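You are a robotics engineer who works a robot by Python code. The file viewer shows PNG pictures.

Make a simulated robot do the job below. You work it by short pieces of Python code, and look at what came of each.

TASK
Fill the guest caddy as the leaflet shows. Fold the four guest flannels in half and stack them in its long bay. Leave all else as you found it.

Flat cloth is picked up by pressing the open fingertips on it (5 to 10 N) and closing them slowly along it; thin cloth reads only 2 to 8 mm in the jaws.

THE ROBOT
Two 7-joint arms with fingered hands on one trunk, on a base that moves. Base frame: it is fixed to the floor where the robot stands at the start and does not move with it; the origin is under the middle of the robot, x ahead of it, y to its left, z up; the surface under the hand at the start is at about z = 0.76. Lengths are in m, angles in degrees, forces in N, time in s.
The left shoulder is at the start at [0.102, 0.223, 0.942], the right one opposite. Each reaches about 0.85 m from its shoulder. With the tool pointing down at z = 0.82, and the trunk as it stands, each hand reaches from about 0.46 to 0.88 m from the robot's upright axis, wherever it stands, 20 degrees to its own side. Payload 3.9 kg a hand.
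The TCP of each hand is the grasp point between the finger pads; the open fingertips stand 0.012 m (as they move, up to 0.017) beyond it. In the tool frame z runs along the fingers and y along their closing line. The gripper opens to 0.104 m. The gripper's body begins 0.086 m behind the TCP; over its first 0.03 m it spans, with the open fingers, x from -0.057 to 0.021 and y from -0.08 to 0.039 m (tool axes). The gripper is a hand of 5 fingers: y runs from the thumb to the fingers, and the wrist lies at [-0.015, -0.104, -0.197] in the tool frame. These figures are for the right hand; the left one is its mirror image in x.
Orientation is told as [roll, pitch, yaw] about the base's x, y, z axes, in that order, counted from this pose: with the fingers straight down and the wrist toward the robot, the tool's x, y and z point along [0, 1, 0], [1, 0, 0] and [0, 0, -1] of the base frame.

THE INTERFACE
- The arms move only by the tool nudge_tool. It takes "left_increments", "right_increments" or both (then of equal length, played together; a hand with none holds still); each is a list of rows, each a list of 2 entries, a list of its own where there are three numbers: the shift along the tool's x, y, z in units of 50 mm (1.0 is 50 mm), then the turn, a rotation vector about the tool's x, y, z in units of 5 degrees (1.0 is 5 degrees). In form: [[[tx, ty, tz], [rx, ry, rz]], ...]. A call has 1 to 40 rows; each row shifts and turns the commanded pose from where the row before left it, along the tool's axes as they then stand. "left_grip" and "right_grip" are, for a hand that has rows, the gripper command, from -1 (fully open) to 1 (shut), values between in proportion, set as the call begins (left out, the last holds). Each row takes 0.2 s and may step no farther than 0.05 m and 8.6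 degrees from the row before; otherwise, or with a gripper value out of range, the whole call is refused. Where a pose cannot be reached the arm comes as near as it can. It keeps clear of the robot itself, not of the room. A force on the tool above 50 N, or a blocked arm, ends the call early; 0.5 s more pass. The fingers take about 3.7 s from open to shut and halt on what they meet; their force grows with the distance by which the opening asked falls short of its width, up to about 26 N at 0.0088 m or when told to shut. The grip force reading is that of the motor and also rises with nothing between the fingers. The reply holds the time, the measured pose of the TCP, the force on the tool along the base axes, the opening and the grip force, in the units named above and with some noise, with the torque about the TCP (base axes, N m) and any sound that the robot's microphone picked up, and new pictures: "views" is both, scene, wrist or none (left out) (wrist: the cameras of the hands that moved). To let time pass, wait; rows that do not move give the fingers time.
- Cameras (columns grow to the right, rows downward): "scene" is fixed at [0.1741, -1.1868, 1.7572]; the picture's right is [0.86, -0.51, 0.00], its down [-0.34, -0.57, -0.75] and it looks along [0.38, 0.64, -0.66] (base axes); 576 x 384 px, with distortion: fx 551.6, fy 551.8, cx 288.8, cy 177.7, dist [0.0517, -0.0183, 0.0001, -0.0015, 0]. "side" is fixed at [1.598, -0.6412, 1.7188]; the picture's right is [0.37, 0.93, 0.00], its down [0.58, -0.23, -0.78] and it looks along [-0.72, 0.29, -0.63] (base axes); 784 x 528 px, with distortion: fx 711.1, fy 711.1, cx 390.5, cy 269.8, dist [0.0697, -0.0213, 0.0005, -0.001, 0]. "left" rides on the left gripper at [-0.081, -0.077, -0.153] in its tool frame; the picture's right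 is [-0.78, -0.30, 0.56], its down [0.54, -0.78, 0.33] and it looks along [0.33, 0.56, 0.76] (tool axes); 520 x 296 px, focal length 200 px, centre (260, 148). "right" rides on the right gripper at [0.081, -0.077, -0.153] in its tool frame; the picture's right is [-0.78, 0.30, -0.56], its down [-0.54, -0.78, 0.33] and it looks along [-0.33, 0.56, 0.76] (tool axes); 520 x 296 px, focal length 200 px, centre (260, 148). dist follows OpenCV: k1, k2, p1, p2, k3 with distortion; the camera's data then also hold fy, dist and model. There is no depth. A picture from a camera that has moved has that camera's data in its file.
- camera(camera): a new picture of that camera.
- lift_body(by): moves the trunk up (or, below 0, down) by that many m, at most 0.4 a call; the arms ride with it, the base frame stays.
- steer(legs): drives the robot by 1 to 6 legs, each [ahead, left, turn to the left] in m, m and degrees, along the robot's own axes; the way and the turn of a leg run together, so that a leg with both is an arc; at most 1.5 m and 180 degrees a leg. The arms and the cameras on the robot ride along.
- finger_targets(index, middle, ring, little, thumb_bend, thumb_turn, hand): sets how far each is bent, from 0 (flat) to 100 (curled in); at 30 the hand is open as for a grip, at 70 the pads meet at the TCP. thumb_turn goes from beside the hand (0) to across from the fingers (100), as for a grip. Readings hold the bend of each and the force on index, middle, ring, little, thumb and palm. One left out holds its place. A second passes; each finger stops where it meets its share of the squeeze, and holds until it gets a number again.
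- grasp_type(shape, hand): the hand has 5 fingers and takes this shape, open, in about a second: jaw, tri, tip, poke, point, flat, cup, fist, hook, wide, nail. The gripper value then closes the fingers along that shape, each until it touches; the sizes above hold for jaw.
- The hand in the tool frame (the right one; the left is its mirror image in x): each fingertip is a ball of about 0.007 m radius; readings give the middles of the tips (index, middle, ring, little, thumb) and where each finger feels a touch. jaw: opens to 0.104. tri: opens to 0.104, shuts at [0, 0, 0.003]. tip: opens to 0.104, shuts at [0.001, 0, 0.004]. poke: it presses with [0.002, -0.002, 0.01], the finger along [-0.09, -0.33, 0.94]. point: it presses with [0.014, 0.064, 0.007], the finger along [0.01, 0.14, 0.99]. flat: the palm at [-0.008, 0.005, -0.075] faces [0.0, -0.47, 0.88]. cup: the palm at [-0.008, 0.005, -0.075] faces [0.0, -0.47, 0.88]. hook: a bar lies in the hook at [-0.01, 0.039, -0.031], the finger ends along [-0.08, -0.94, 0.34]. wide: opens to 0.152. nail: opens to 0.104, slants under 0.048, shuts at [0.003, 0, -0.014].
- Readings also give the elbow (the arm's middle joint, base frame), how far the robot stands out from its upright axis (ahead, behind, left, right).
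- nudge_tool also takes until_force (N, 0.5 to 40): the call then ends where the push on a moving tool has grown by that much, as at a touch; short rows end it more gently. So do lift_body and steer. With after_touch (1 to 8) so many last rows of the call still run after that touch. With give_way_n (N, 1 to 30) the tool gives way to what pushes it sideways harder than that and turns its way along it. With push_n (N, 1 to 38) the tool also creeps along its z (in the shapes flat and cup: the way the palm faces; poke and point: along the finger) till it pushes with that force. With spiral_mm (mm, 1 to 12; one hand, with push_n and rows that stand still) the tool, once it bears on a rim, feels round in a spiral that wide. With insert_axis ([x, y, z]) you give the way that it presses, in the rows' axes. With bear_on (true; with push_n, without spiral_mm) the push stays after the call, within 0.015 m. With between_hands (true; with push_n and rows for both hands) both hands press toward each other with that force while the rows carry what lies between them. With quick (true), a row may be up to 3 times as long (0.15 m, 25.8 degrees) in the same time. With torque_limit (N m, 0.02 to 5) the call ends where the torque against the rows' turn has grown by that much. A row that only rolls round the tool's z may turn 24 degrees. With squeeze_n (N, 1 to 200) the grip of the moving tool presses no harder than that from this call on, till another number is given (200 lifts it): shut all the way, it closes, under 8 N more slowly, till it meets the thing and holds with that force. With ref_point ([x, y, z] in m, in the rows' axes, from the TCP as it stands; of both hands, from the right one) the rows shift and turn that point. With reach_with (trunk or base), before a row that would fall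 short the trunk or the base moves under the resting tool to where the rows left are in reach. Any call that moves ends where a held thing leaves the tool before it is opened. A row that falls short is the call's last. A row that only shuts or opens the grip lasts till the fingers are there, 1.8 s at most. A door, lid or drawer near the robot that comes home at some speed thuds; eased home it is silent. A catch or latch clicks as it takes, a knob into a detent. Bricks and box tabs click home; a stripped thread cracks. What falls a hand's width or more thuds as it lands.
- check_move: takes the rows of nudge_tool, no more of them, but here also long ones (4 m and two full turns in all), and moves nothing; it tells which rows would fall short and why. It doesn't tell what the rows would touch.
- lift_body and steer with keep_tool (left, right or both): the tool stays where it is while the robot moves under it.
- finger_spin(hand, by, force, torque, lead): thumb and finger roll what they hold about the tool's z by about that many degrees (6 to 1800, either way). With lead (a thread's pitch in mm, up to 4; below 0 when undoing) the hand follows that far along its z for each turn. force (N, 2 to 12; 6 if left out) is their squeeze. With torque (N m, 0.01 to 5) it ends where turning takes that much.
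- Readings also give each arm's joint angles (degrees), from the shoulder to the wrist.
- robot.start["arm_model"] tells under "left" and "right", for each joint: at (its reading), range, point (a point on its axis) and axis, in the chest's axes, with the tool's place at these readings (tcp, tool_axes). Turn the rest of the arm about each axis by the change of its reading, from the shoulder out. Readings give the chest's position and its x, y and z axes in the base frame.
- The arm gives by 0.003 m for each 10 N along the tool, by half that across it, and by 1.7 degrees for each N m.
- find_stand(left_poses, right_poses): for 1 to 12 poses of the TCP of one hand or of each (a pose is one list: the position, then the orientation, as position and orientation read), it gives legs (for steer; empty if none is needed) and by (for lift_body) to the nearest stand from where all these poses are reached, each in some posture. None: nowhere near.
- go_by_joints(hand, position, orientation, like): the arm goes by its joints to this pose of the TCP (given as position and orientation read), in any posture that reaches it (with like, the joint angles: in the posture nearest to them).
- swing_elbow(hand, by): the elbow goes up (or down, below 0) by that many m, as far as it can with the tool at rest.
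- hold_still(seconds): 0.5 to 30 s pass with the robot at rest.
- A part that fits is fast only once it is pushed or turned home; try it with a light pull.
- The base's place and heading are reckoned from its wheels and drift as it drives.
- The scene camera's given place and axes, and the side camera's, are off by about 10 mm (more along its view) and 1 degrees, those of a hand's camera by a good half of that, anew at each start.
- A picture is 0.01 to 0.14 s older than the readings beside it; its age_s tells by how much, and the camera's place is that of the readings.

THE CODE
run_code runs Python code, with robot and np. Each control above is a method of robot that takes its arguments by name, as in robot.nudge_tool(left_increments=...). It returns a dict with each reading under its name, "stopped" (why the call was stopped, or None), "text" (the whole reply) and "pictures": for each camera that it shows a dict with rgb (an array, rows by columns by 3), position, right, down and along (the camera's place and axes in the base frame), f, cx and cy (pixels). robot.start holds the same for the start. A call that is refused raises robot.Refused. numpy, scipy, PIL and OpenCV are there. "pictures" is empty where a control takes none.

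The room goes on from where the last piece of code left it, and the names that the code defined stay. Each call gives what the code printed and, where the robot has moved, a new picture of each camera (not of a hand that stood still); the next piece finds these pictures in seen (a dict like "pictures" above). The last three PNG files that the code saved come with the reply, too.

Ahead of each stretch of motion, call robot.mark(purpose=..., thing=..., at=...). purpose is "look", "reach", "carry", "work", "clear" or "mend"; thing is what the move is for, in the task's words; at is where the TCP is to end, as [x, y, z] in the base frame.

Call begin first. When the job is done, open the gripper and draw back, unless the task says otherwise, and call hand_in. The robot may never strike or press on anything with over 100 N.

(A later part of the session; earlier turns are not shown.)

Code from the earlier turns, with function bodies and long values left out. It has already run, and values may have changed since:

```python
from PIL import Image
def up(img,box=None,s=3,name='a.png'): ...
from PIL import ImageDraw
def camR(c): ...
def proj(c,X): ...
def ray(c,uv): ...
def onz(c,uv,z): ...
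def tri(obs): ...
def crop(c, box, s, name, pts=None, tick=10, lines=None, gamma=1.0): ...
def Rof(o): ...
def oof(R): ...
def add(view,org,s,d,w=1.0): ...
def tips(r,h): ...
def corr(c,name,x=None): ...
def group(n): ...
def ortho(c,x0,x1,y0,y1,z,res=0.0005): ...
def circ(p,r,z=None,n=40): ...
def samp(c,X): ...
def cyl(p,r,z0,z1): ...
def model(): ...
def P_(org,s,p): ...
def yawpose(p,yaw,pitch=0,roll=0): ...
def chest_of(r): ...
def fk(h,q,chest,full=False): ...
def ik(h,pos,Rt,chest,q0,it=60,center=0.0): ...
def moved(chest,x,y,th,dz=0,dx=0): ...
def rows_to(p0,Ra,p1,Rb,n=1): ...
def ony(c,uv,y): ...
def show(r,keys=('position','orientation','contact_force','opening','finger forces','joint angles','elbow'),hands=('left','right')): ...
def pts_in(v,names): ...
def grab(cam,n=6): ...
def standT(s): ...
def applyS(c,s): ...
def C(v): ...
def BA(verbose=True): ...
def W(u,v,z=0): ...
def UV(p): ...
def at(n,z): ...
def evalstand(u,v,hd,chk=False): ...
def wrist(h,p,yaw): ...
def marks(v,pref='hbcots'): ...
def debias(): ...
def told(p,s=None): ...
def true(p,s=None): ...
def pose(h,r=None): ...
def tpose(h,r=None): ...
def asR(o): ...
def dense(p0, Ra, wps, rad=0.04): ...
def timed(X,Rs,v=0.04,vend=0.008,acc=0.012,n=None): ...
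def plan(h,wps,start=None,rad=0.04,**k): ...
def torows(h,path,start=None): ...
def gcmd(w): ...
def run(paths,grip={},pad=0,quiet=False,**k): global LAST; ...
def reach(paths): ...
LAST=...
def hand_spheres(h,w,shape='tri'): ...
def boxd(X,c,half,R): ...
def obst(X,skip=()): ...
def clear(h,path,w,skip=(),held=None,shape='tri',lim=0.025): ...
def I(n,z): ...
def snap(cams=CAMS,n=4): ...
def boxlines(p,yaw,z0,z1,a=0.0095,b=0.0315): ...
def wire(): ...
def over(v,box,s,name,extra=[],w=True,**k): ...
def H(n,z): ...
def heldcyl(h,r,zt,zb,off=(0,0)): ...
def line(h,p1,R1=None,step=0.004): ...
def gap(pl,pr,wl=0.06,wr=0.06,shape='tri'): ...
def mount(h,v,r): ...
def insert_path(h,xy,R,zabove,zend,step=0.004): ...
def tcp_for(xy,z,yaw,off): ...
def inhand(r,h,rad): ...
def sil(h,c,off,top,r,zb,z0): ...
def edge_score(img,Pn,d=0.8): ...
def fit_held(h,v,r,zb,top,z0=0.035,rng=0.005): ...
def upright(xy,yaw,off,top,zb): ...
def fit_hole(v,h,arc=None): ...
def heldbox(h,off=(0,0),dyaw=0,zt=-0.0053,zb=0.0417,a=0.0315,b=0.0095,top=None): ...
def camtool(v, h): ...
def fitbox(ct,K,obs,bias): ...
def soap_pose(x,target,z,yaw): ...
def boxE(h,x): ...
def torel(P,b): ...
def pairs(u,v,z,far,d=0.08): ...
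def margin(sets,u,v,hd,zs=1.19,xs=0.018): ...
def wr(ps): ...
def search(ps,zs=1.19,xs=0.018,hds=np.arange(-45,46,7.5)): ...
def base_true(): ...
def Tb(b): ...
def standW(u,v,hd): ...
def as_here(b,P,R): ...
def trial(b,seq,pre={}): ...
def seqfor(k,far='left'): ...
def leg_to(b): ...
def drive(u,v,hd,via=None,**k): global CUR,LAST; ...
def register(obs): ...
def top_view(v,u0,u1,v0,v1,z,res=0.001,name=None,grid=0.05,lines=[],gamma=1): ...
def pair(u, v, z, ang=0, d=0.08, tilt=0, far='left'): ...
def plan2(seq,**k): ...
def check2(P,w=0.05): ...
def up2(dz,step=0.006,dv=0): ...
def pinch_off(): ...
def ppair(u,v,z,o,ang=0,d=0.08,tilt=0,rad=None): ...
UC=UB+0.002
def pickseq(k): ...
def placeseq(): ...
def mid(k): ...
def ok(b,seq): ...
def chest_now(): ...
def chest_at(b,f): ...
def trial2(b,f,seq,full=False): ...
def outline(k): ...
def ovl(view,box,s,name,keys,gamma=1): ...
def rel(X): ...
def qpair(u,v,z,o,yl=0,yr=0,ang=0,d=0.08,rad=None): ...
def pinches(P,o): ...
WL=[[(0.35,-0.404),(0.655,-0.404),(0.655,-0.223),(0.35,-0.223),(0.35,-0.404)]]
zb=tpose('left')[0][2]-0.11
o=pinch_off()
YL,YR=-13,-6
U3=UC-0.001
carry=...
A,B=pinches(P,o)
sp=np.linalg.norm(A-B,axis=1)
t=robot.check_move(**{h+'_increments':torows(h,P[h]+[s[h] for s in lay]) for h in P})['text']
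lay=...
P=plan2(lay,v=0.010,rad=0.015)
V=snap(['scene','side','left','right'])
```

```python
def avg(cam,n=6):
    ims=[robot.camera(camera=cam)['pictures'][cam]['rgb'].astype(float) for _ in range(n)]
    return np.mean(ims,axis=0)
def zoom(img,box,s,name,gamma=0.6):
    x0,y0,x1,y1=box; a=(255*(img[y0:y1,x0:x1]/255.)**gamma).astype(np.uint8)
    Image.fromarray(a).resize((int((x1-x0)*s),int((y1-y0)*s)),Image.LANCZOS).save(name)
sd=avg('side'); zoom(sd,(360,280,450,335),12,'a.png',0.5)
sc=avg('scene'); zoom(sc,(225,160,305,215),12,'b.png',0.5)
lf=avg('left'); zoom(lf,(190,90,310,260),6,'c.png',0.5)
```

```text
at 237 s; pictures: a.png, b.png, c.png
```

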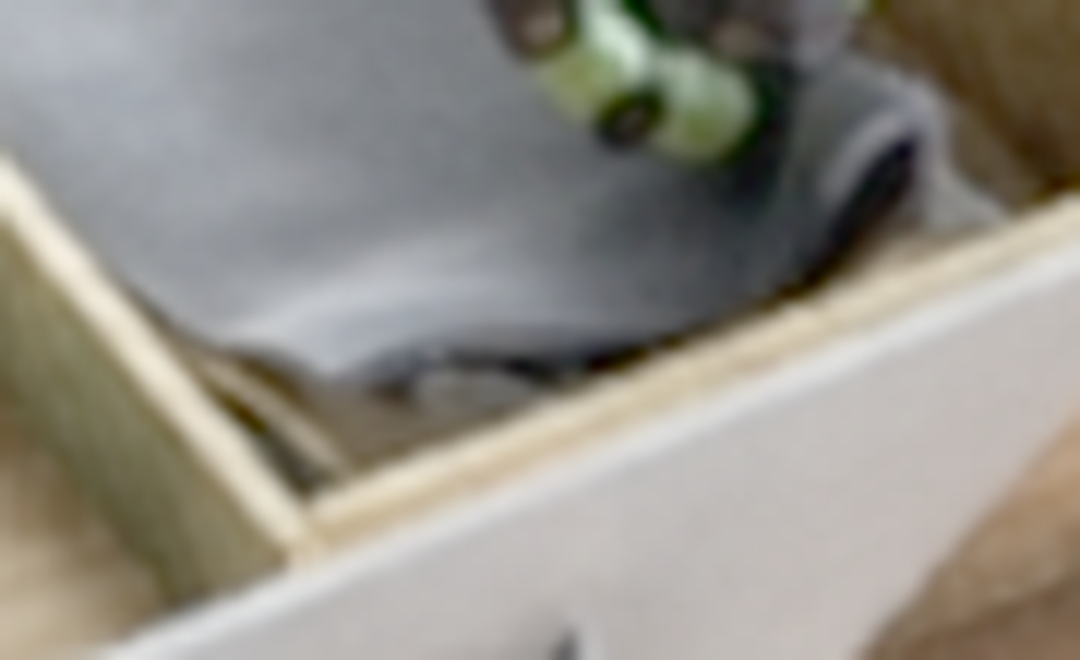

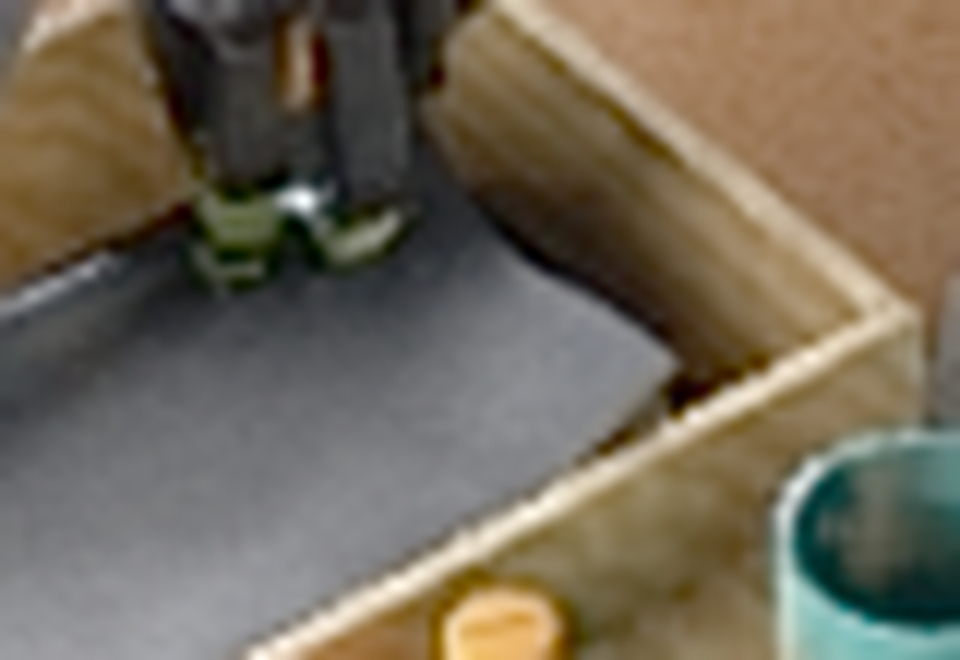

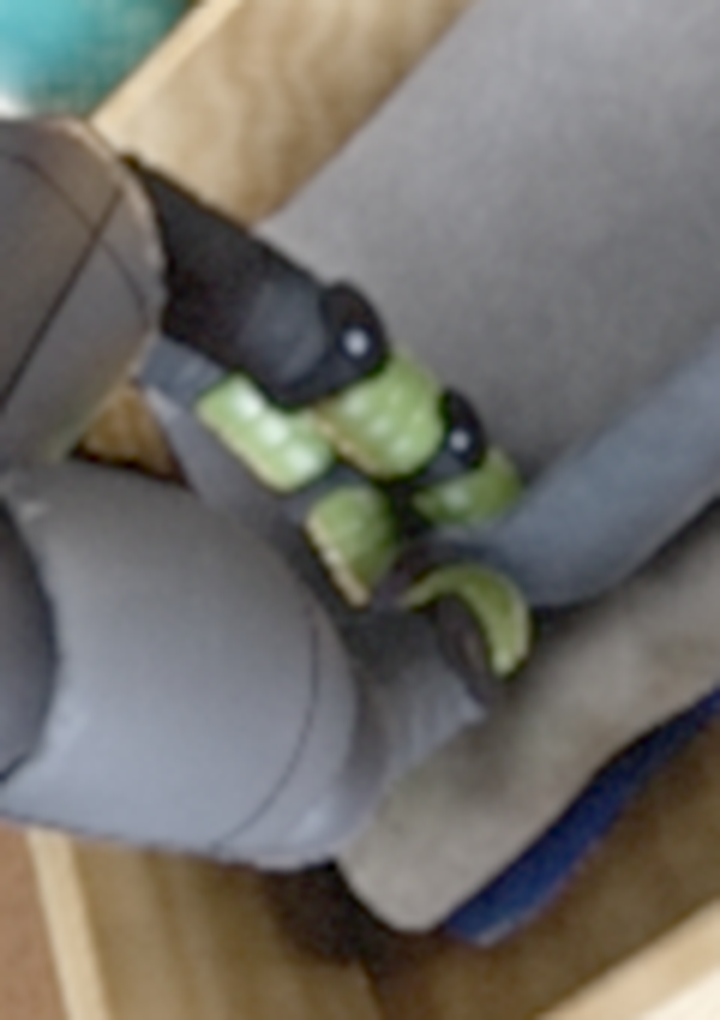

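```python
def multi(items,name,s=8,gamma=0.55):
    ims=[]
    for v,(x,y),(w,h) in items:
        c=C(v); x0,y0=x-w//2,y-h//2
        a=(255*(c['rgb'][y0:y0+h,x0:x0+w]/255.)**gamma).astype(np.uint8)
        im=Image.fromarray(a).resize((a.shape[1]*s,a.shape[0]*s),Image.BICUBIC); d=ImageDraw.Draw(im)
        d.text((4,14),v,fill=(0,255,255))
        for xx in range((x0//10+1)*10,x0+w,10): d.line([((xx-x0)*s,0),((xx-x0)*s,5)],fill=(255,255,0)); d.text(((xx-x0)*s+2,2),str(xx),fill=(255,255,0))
        for yy in range((y0//10+1)*10,y0+h,10): d.line([(0,(yy-y0)*s),(5,(yy-y0)*s)],fill=(255,255,0)); d.text((6,(yy-y0)*s),str(yy),fill=(255,255,0))
        ims.append(im)
    cols=2; Wd=max(i.size[0] for i in ims); Hh=max(i.size[1] for i in ims)
    out=Image.new('RGB',(Wd*cols,Hh*((len(ims)+cols-1)//cols)))
    for i,im in enumerate(ims): out.paste(im,((i%cols)*Wd,(i//cols)*Hh))
    out.save(name)
multi([('side34',(395,310),(70,50)),('scene34',(272,190),(70,50)),('left41',(320,245),(70,50)),('left39',(258,62),(70,50))],'a.png')
multi([('side47',(395,310),(70,50)),('scene47',(272,190),(70,50)),('left48',(315,235),(70,50)),('side42',(395,310),(70,50))],'b.png')
```

```text
at 237 s; pictures: a.png, b.png
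```

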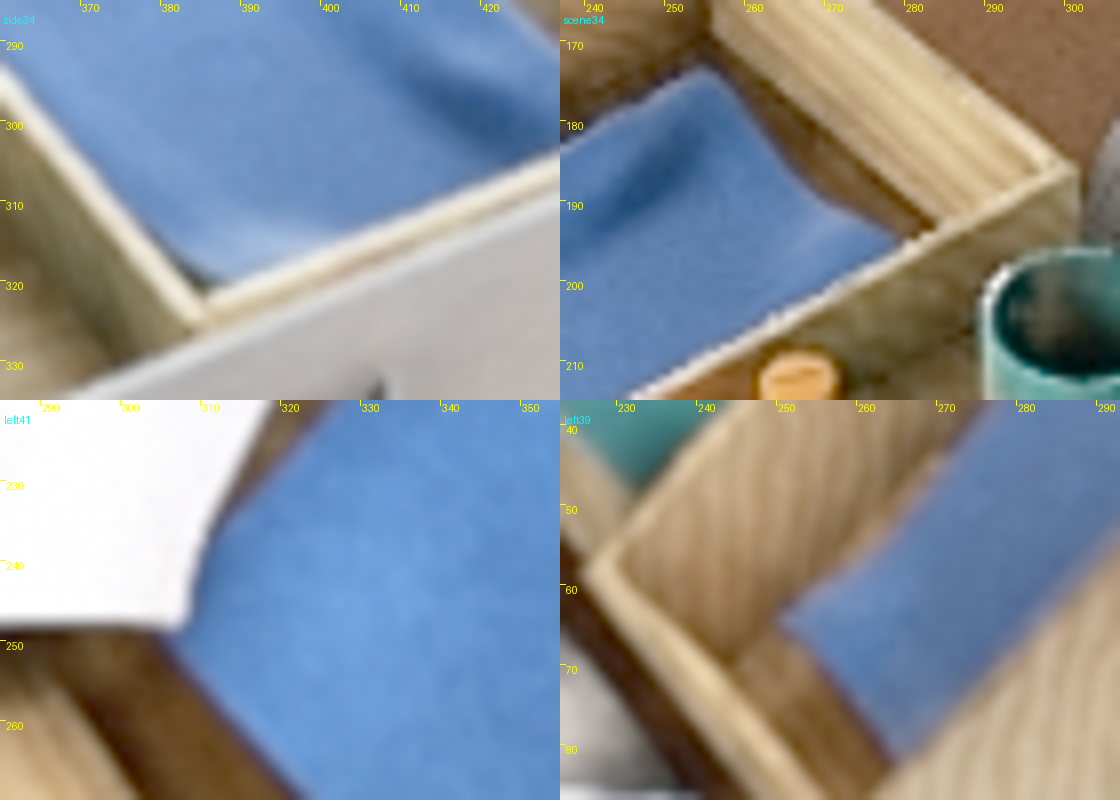

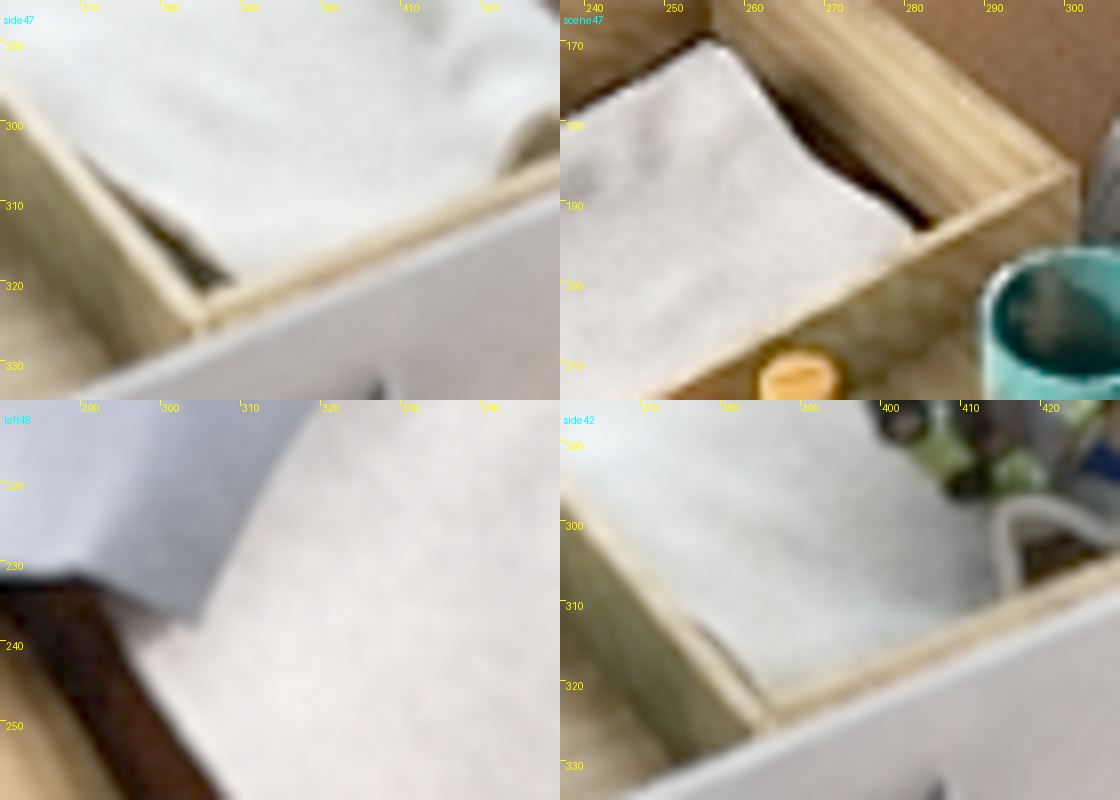

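```python
def edge3d(va,pa,vb,poly):
    ca,cb=C(va),C(vb); out=[]
    poly=np.array(poly,float); D=np.vstack([np.linspace(poly[i],poly[i+1],50) for i in range(len(poly)-1)])
    for p in pa:
        zs=np.arange(0.765,0.85,0.0005); X=np.array([onz(ca,np.array(p,float),z) for z in zs]); q=proj(cb,X)
        d=np.linalg.norm(q[:,None]-D[None],axis=2).min(1); i=d.argmin(); out.append(np.r_[UV(X[i]),d[i]])
    return np.round(out,4)
crop(C('left41'),(280,220,380,296),8,'a.png',gamma=0.6)
crop(C('left48'),(280,220,380,296),8,'b.png',gamma=0.6)
print('blue corner',UV(tri([(C('left39'),np.array((250,64.))),(C('left41'),np.array((302.5,247.)))])))
multi([('left33',(275,165),(70,50)),('left34',(240,75),(70,50)),('right33',(310,270),(70,50)),('right44',(310,265),(70,50))],'c.png')
```

```text
blue corner [ 0.6269 -0.3682  0.7986]
at 237 s; pictures: a.png, b.png, c.png
```

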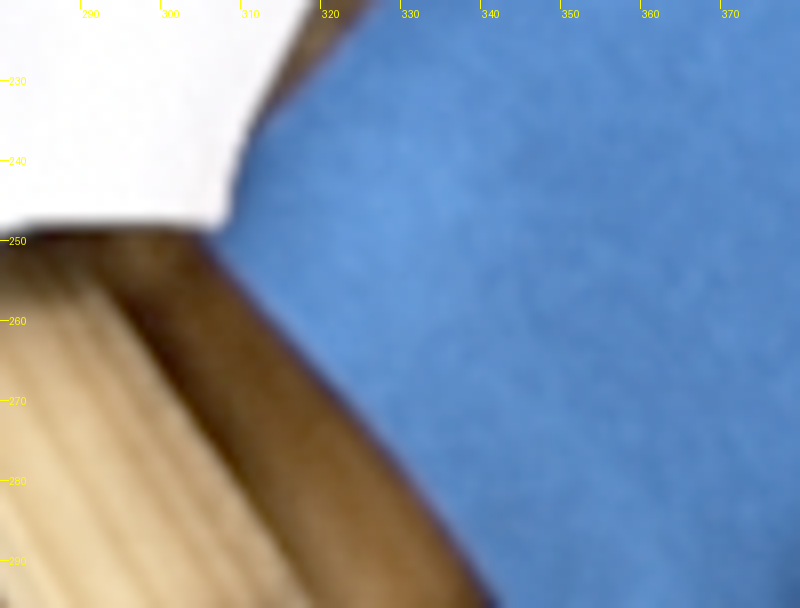

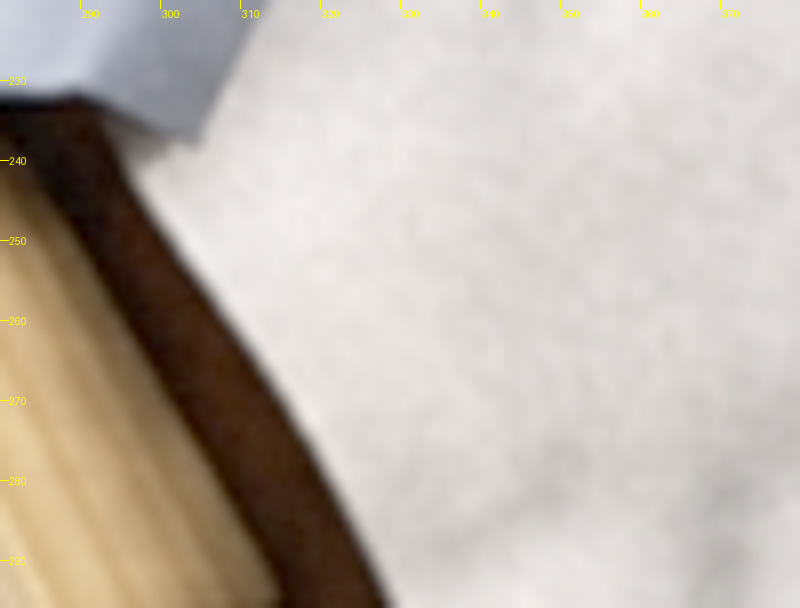

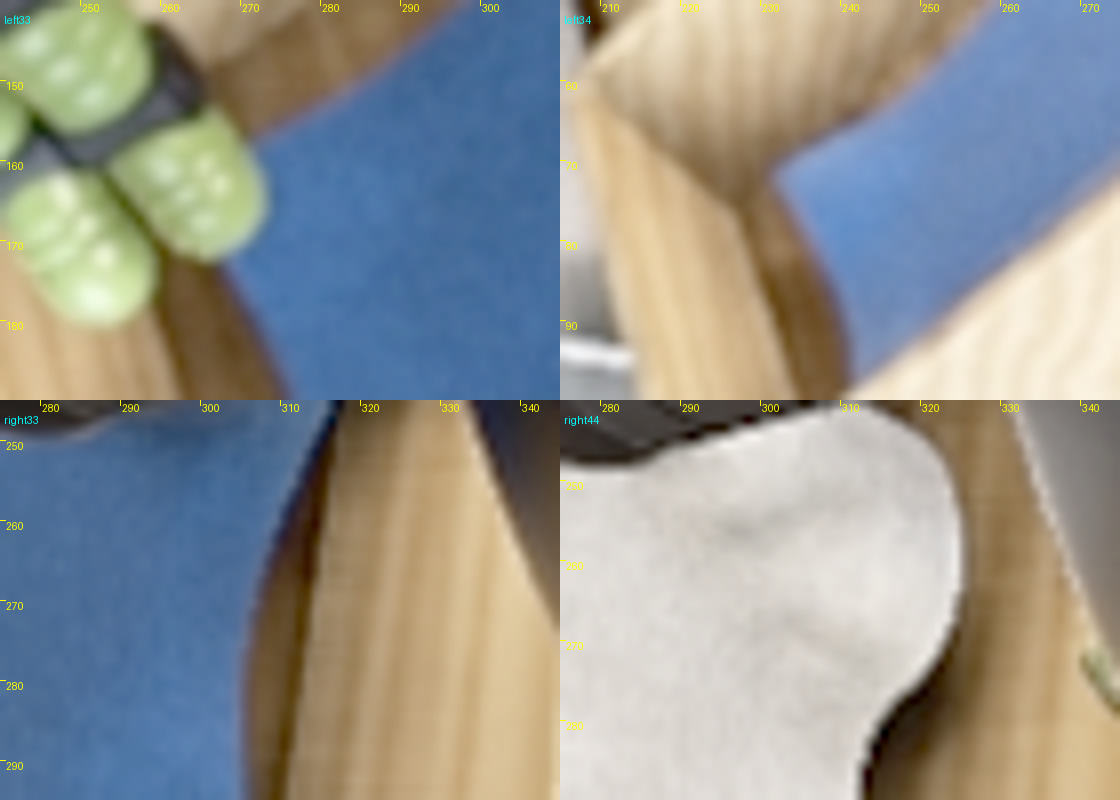

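```python
print('blue'); print(edge3d('scene34',[(255.5,173.5),(259,177),(263,184),(267,189),(272,191.5),(276,193.5),(279.5,195.3)],'left41',[(298,242),(305.5,249.5),(323,270),(333,283),(342,295),(352,310)]))
print(edge3d('left34',[(231.5,72),(235,77),(239,84),(241,90),(241.5,97)],'left41',[(298,242),(305.5,249.5),(323,270),(333,283),(342,295),(352,310)]))
print('white'); print(edge3d('scene47',[(258,170.5),(261,174.5),(265,181),(269,185.5),(273,188),(277,190),(281,194)],'left48',[(288,227),(292,233),(296.5,243),(304,254),(313,267),(321,281),(329,295),(335,310)]))
print('blue right edge'); print(edge3d('left34',[(231.5,72),(238,68),(245,64),(250,59.5),(257,51.5)],'left41',[(298,246),(312,236),(320,228),(327,220),(340,201),(360,176),(380,153)]))
```

```text
blue
[[ 0.604  -0.2949  0.8315  7.1723]
 [ 0.6145 -0.2946  0.8135  2.5888]
 [ 0.6274 -0.2929  0.7805  1.5804]
 [ 0.6336 -0.3015  0.765   0.5058]
 [ 0.6293 -0.3297  0.7785  0.0872]
 [ 0.6279 -0.349   0.786   0.0618]
 [ 0.6274 -0.3644  0.791   0.057 ]]
[[ 0.6069 -0.2972  0.8425  0.5169]
 [ 0.6271 -0.3567  0.79    0.0226]
 [ 0.6272 -0.3373  0.7825  0.6321]
 [ 0.6256 -0.3095  0.7875  0.0718]
 [ 0.6314 -0.2934  0.785   3.4818]]
white
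[[ 0.6164 -0.2889  0.831   2.32  ]
 [ 0.6262 -0.2875  0.811   0.8696]
 [ 0.6394 -0.2857  0.7795  0.643 ]
 [ 0.6358 -0.3082  0.781   0.0698]
 [ 0.6299 -0.3339  0.7935  0.0468]
 [ 0.628  -0.3536  0.8015  0.0509]
 [ 0.6282 -0.3698  0.799   0.0606]]
blue right edge
[[ 0.6285 -0.3724  0.7955  0.294 ]
 [ 0.6108 -0.3707  0.793   0.1365]
 [ 0.5933 -0.3724  0.7875  0.2607]
 [ 0.5784 -0.374   0.7865  0.2715]
 [ 0.5557 -0.3774  0.7875  0.2871]]
at 237 s; pictures: none, as the robot has not moved
```

```python
def zq(u,v,z,dzl,yl,yr,rad=None,dvl=0):
    s=qpair(u,v,z,o,yl,yr,rad=rad); s['left']=(s['left'][0]+W(0,dvl,dzl),s['left'][1]); return s
o=pinch_off(); print(o)
YL,YR=-28,-6
upq=[zq(U3,-0.30,0.86,0.004,-16,YR,rad=0.03),zq(U3,-0.345,0.915,0.010,-24,YR,rad=0.03),zq(U3,-0.389,0.913,0.011,YL,YR)]
P=plan2(upq,v=0.016,acc=0.004,vend=0.004)
check2(P,0.01)
A,B=pinches(P,o); sp=np.linalg.norm(A-B,axis=1); print(sp.min(),sp.max())
```

```text
{'left': np.float64(0.0007000000000000001), 'right': np.float64(-0.0073)}
left clear {} of 13
right clear {'wallL': (22, 0)} of 13
hand gap 0.064 0
n 13 ['every row is in reach']
0.15985687832808324 0.16037767924496224
at 237 s; pictures: scene, side
```

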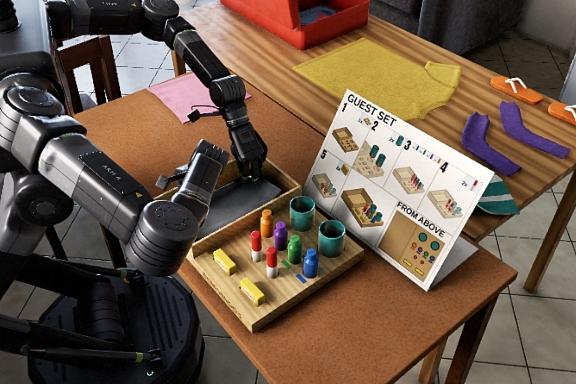

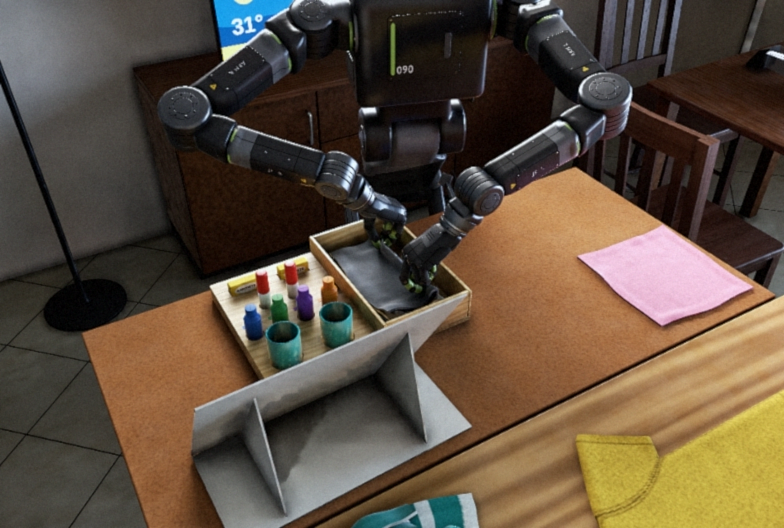

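```python
upq=[zq(U3,-0.315,0.862,0.004,-16,YR,rad=0.03),zq(U3,-0.362,0.918,0.010,-25,YR,rad=0.02),zq(U3,-0.390,0.916,0.011,YL,YR)]
P=plan2(upq,v=0.016,acc=0.004,vend=0.004)
check2(P,0.01)
robot.mark(purpose="mend",thing="grey flannel",at=[float(x) for x in W(U3,-0.281,0.821)])
r=run(P)
V=snap(['scene','side','left','right']); print(V)
crop(C(V['side']),(290,190,490,350),5,'a.png',gamma=0.6)
crop(C(V['left']),(180,20,520,296),3,'b.png',gamma=0.8)
crop(C(V['right']),(80,100,380,296),3.3,'c.png',gamma=0.7)
```

```text
left clear {} of 13
right clear {'wallL': (22, 0)} of 13
hand gap 0.063 0
n 13 ['every row is in reach']
rows 13 t 240.5 stopped: None []
  left [ 0.6341 -0.3001  0.9272] [  -0.1    0.  -109.4] err [0.2 1.  0.2] F [-2.4, -0.2, -0.7] T [-0.07, -0.01, 0.09] open 0.0052 ff [0.1, 0.0, 0.0, 0.0, 0.1, 0.0] q [82.0, -7.0, -86.9, 53.5, 106.1, -60.3, -46.9]
  right [ 0.4757 -0.3177  0.9158] [ 0.  -0.1 92.3] err [ 0.7 -0.2 -0.2] F [2.0, 1.1, 0.4] T [-0.09, -0.03, 0.04] open 0.0 ff [0.1, 0.0, 0.0, 0.0, 0.0, 0.0] q [69.9, 72.9, -80.2, 117.6, 113.2, -65.3, -66.8]
{'scene': 'scene50', 'side': 'side50', 'left': 'left50', 'right': 'right50'}
{'scene': 'scene50', 'side': 'side50', 'left': 'left50', 'right': 'right50'}
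at 241 s; pictures: scene, right, left, side, a.png, b.png, c.png
```

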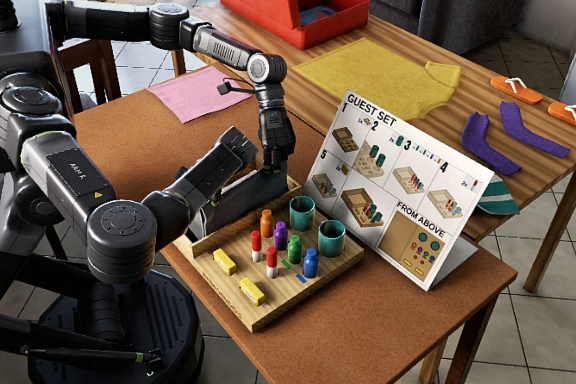

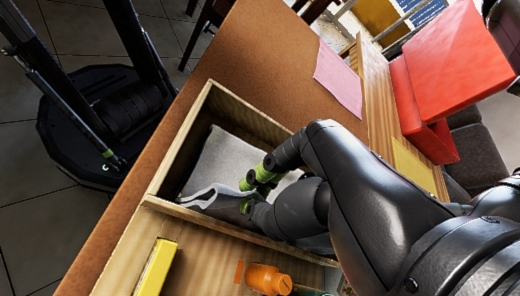

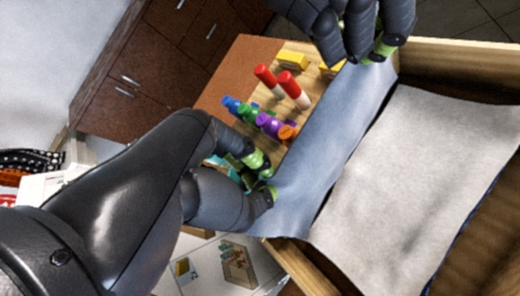

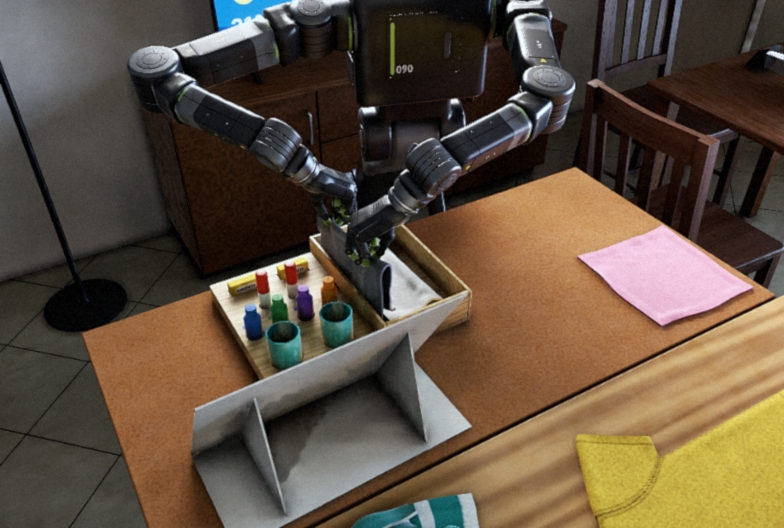

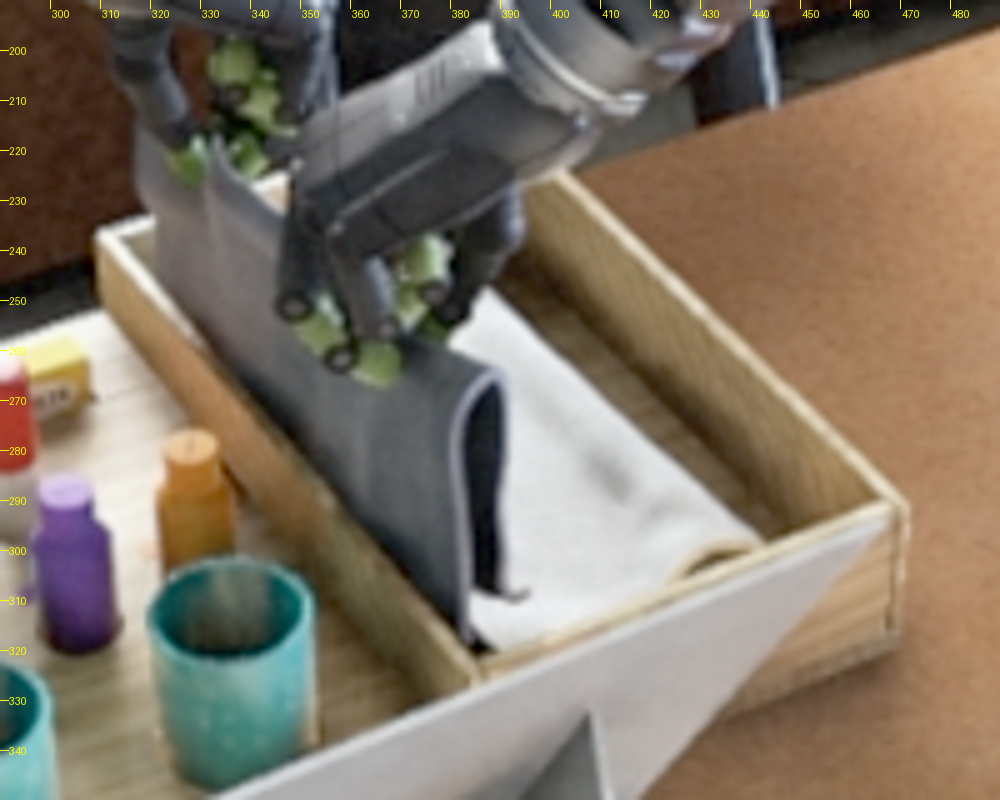

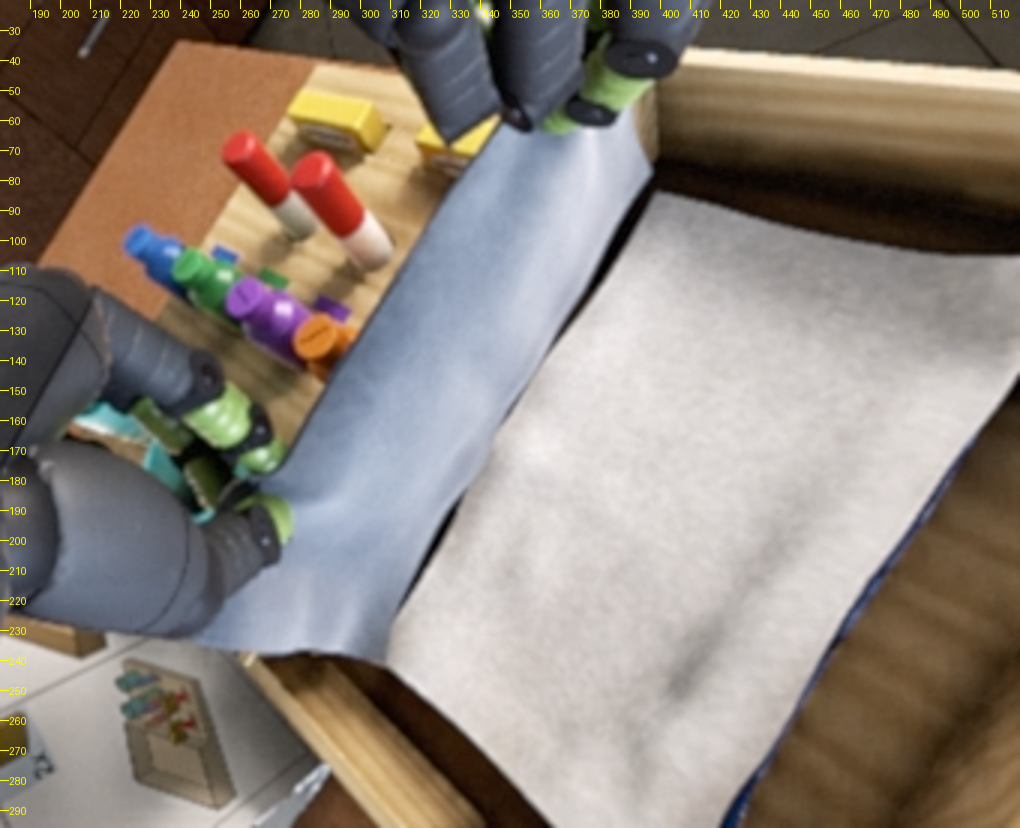

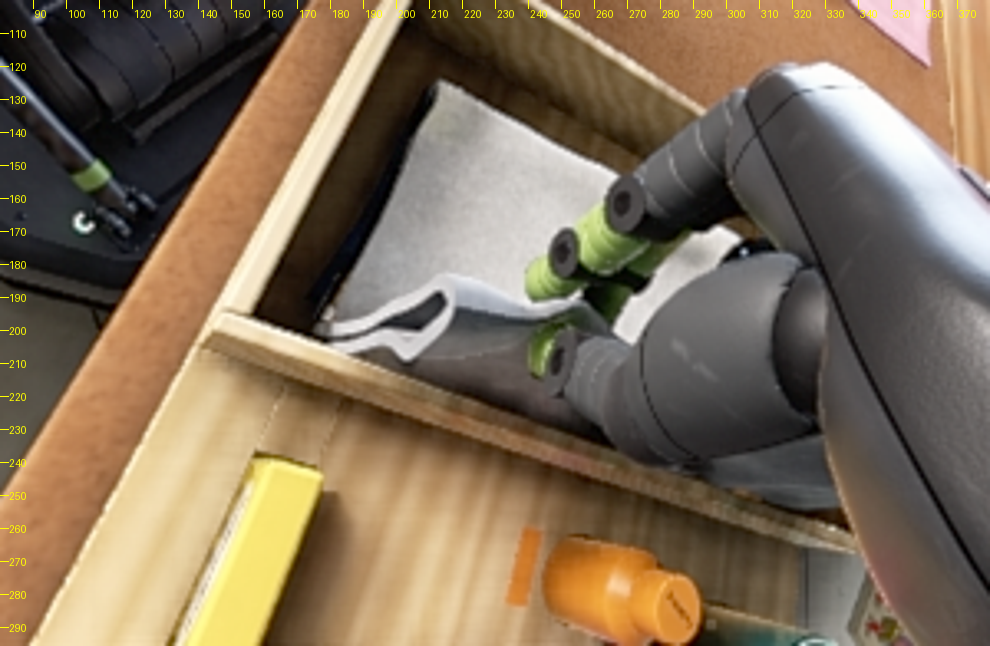

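```python
sd=avg('side'); zoom(sd,(360,280,450,335),12,'a.png',0.8)
lf=avg('left'); zoom(lf,(260,190,370,280),9,'b.png',0.9)
for ps in [(395.5,308.5),(392,309.5),(390,308)]:
    X=tri([(C('side50'),np.array(ps)),(C('left50'),np.array((309.5,241.5)))]); print(ps,UV(X),proj(C('side50'),X),proj(C('left50'),X))
top_view('left50',0.32,0.69,-0.44,-0.19,0.792,0.0004,'c.png',lines=WL)
```

```text
(395.5, 308.5) [ 0.6207 -0.3601  0.8224] [[396.117  308.5567]] [[309.1517 240.4803]]
(392, 309.5) [ 0.6197 -0.3634  0.8202] [[394.3072 309.7079]] [[308.1998 237.7489]]
(390, 308) [ 0.6179 -0.3644  0.8228] [[393.3677 308.2995]] [[307.5767 236.0017]]
at 241 s; pictures: a.png, b.png, c.png
```

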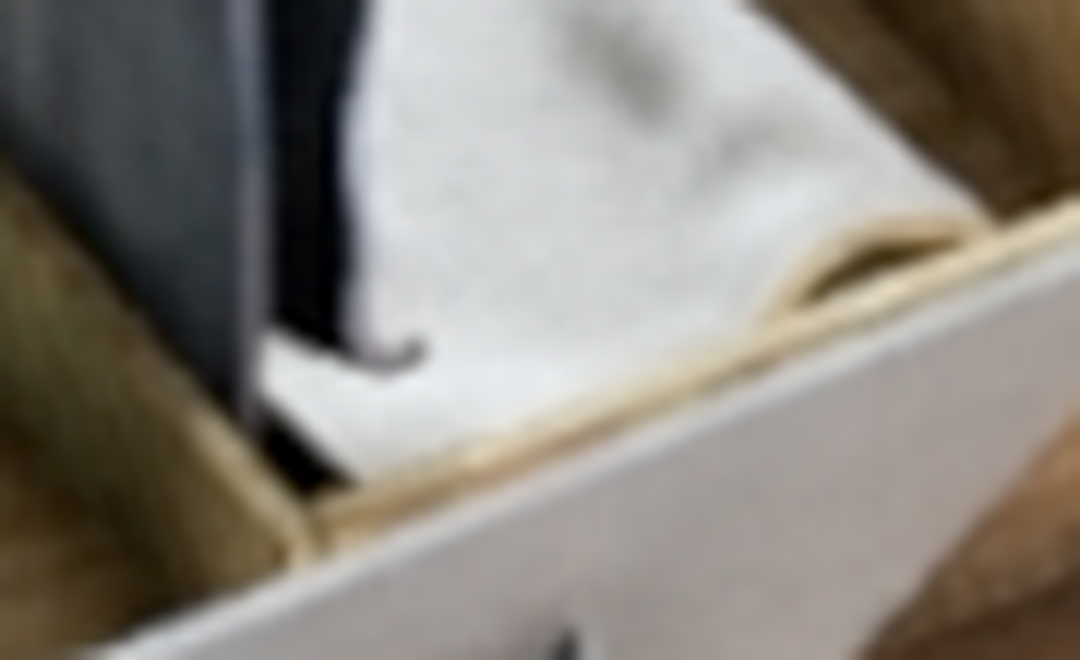

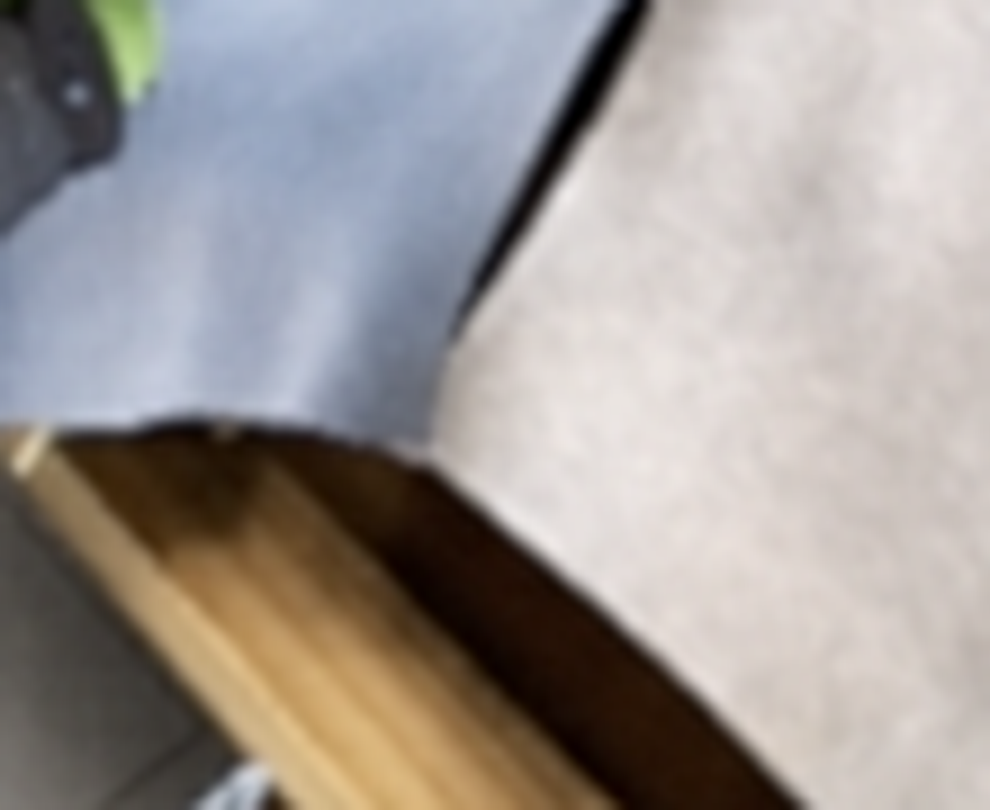

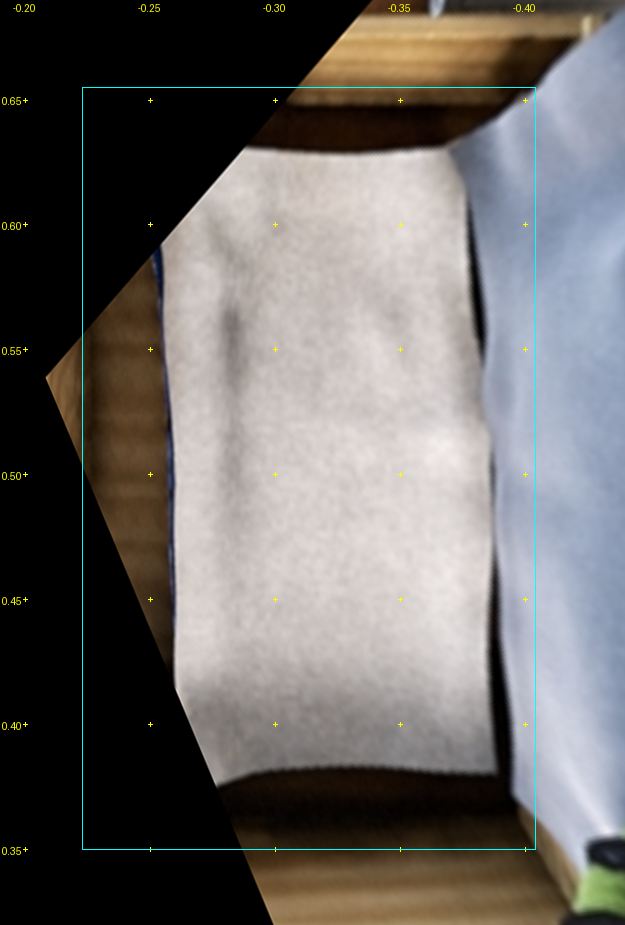

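```python
def zq(u,v,z,dzl,yl,yr,rad=None,dvl=0,d=0.079):
    s=qpair(u,v,z,o,yl,yr,d=d,rad=rad); s['left']=(s['left'][0]+W(0,dvl,dzl),s['left'][1]); return s
lay=[zq(U3+0.003,-0.393,0.906,0.004,YL,YR,dvl=-0.012,rad=0.005),zq(U3+0.003,-0.389,0.898,0.003,YL,YR,dvl=-0.010,rad=0.005),zq(U3+0.001,-0.362,0.893,0.006,YL,YR,dvl=0.0),zq(U3,-0.334,0.878,0.008,-24,YR,dvl=0.003),zq(U3,-0.309,0.858,0.007,-18,YR,dvl=0.003),zq(U3,-0.292,0.838,0.005,-13,-5,dvl=0.002),zq(U3,-0.281,0.821,0.002,-8,-4)]
P=plan2(lay,v=0.009,rad=0.015)
check2(P,0.026)
A,B=pinches(P,o); sp=np.linalg.norm(A-B,axis=1); print(sp.min(),sp.max())
r=run(P)
V=snap(['scene','side','left','right']); print(V)
sd=avg('side'); zoom(sd,(310,230,460,335),7,'a.png',0.55)
top_view(V['left'],0.32,0.69,-0.44,-0.19,0.797,0.0004,'b.png',lines=WL,gamma=0.7)
sc=avg('scene'); zoom(sc,(185,160,305,250),8,'c.png',0.5)
```

```text
left clear {'wallL': (14, 21)} of 22
right clear {'wallL': (7, 21)} of 22
hand gap 0.061 21
n 22 ['every row is in reach']
0.15801265772082942 0.15951724893714744
rows 22 t 246.2 stopped: None []
  left [ 0.6175 -0.1937  0.8224] [  0.1   0.  -89.8] err [ 0.5 -0.4 -0.6] F [-0.3, -0.1, 0.0] T [-0.01, 0.01, 0.03] open 0.0052 ff [0.0, 0.1, 0.1, 0.0, 0.0, 0.0] q [77.5, 14.6, -102.1, 84.4, 84.5, -36.9, -11.4]
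  right [ 0.4598 -0.2092  0.8215] [-0.1  0.  94.1] err [-0.3  0.3  0.5] F [0.4, 0.0, 0.0] T [-0.01, 0.0, 0.02] open 0.0 ff [0.0, 0.1, 0.0, 0.0, 0.0, 0.1] q [61.7, 57.5, -89.8, 120.1, 91.9, -50.0, -51.4]
{'scene': 'scene51', 'side': 'side51', 'left': 'left51', 'right': 'right51'}
{'scene': 'scene51', 'side': 'side51', 'left': 'left51', 'right': 'right51'}
at 246 s; pictures: scene, right, left, side, a.png, b.png, c.png
```

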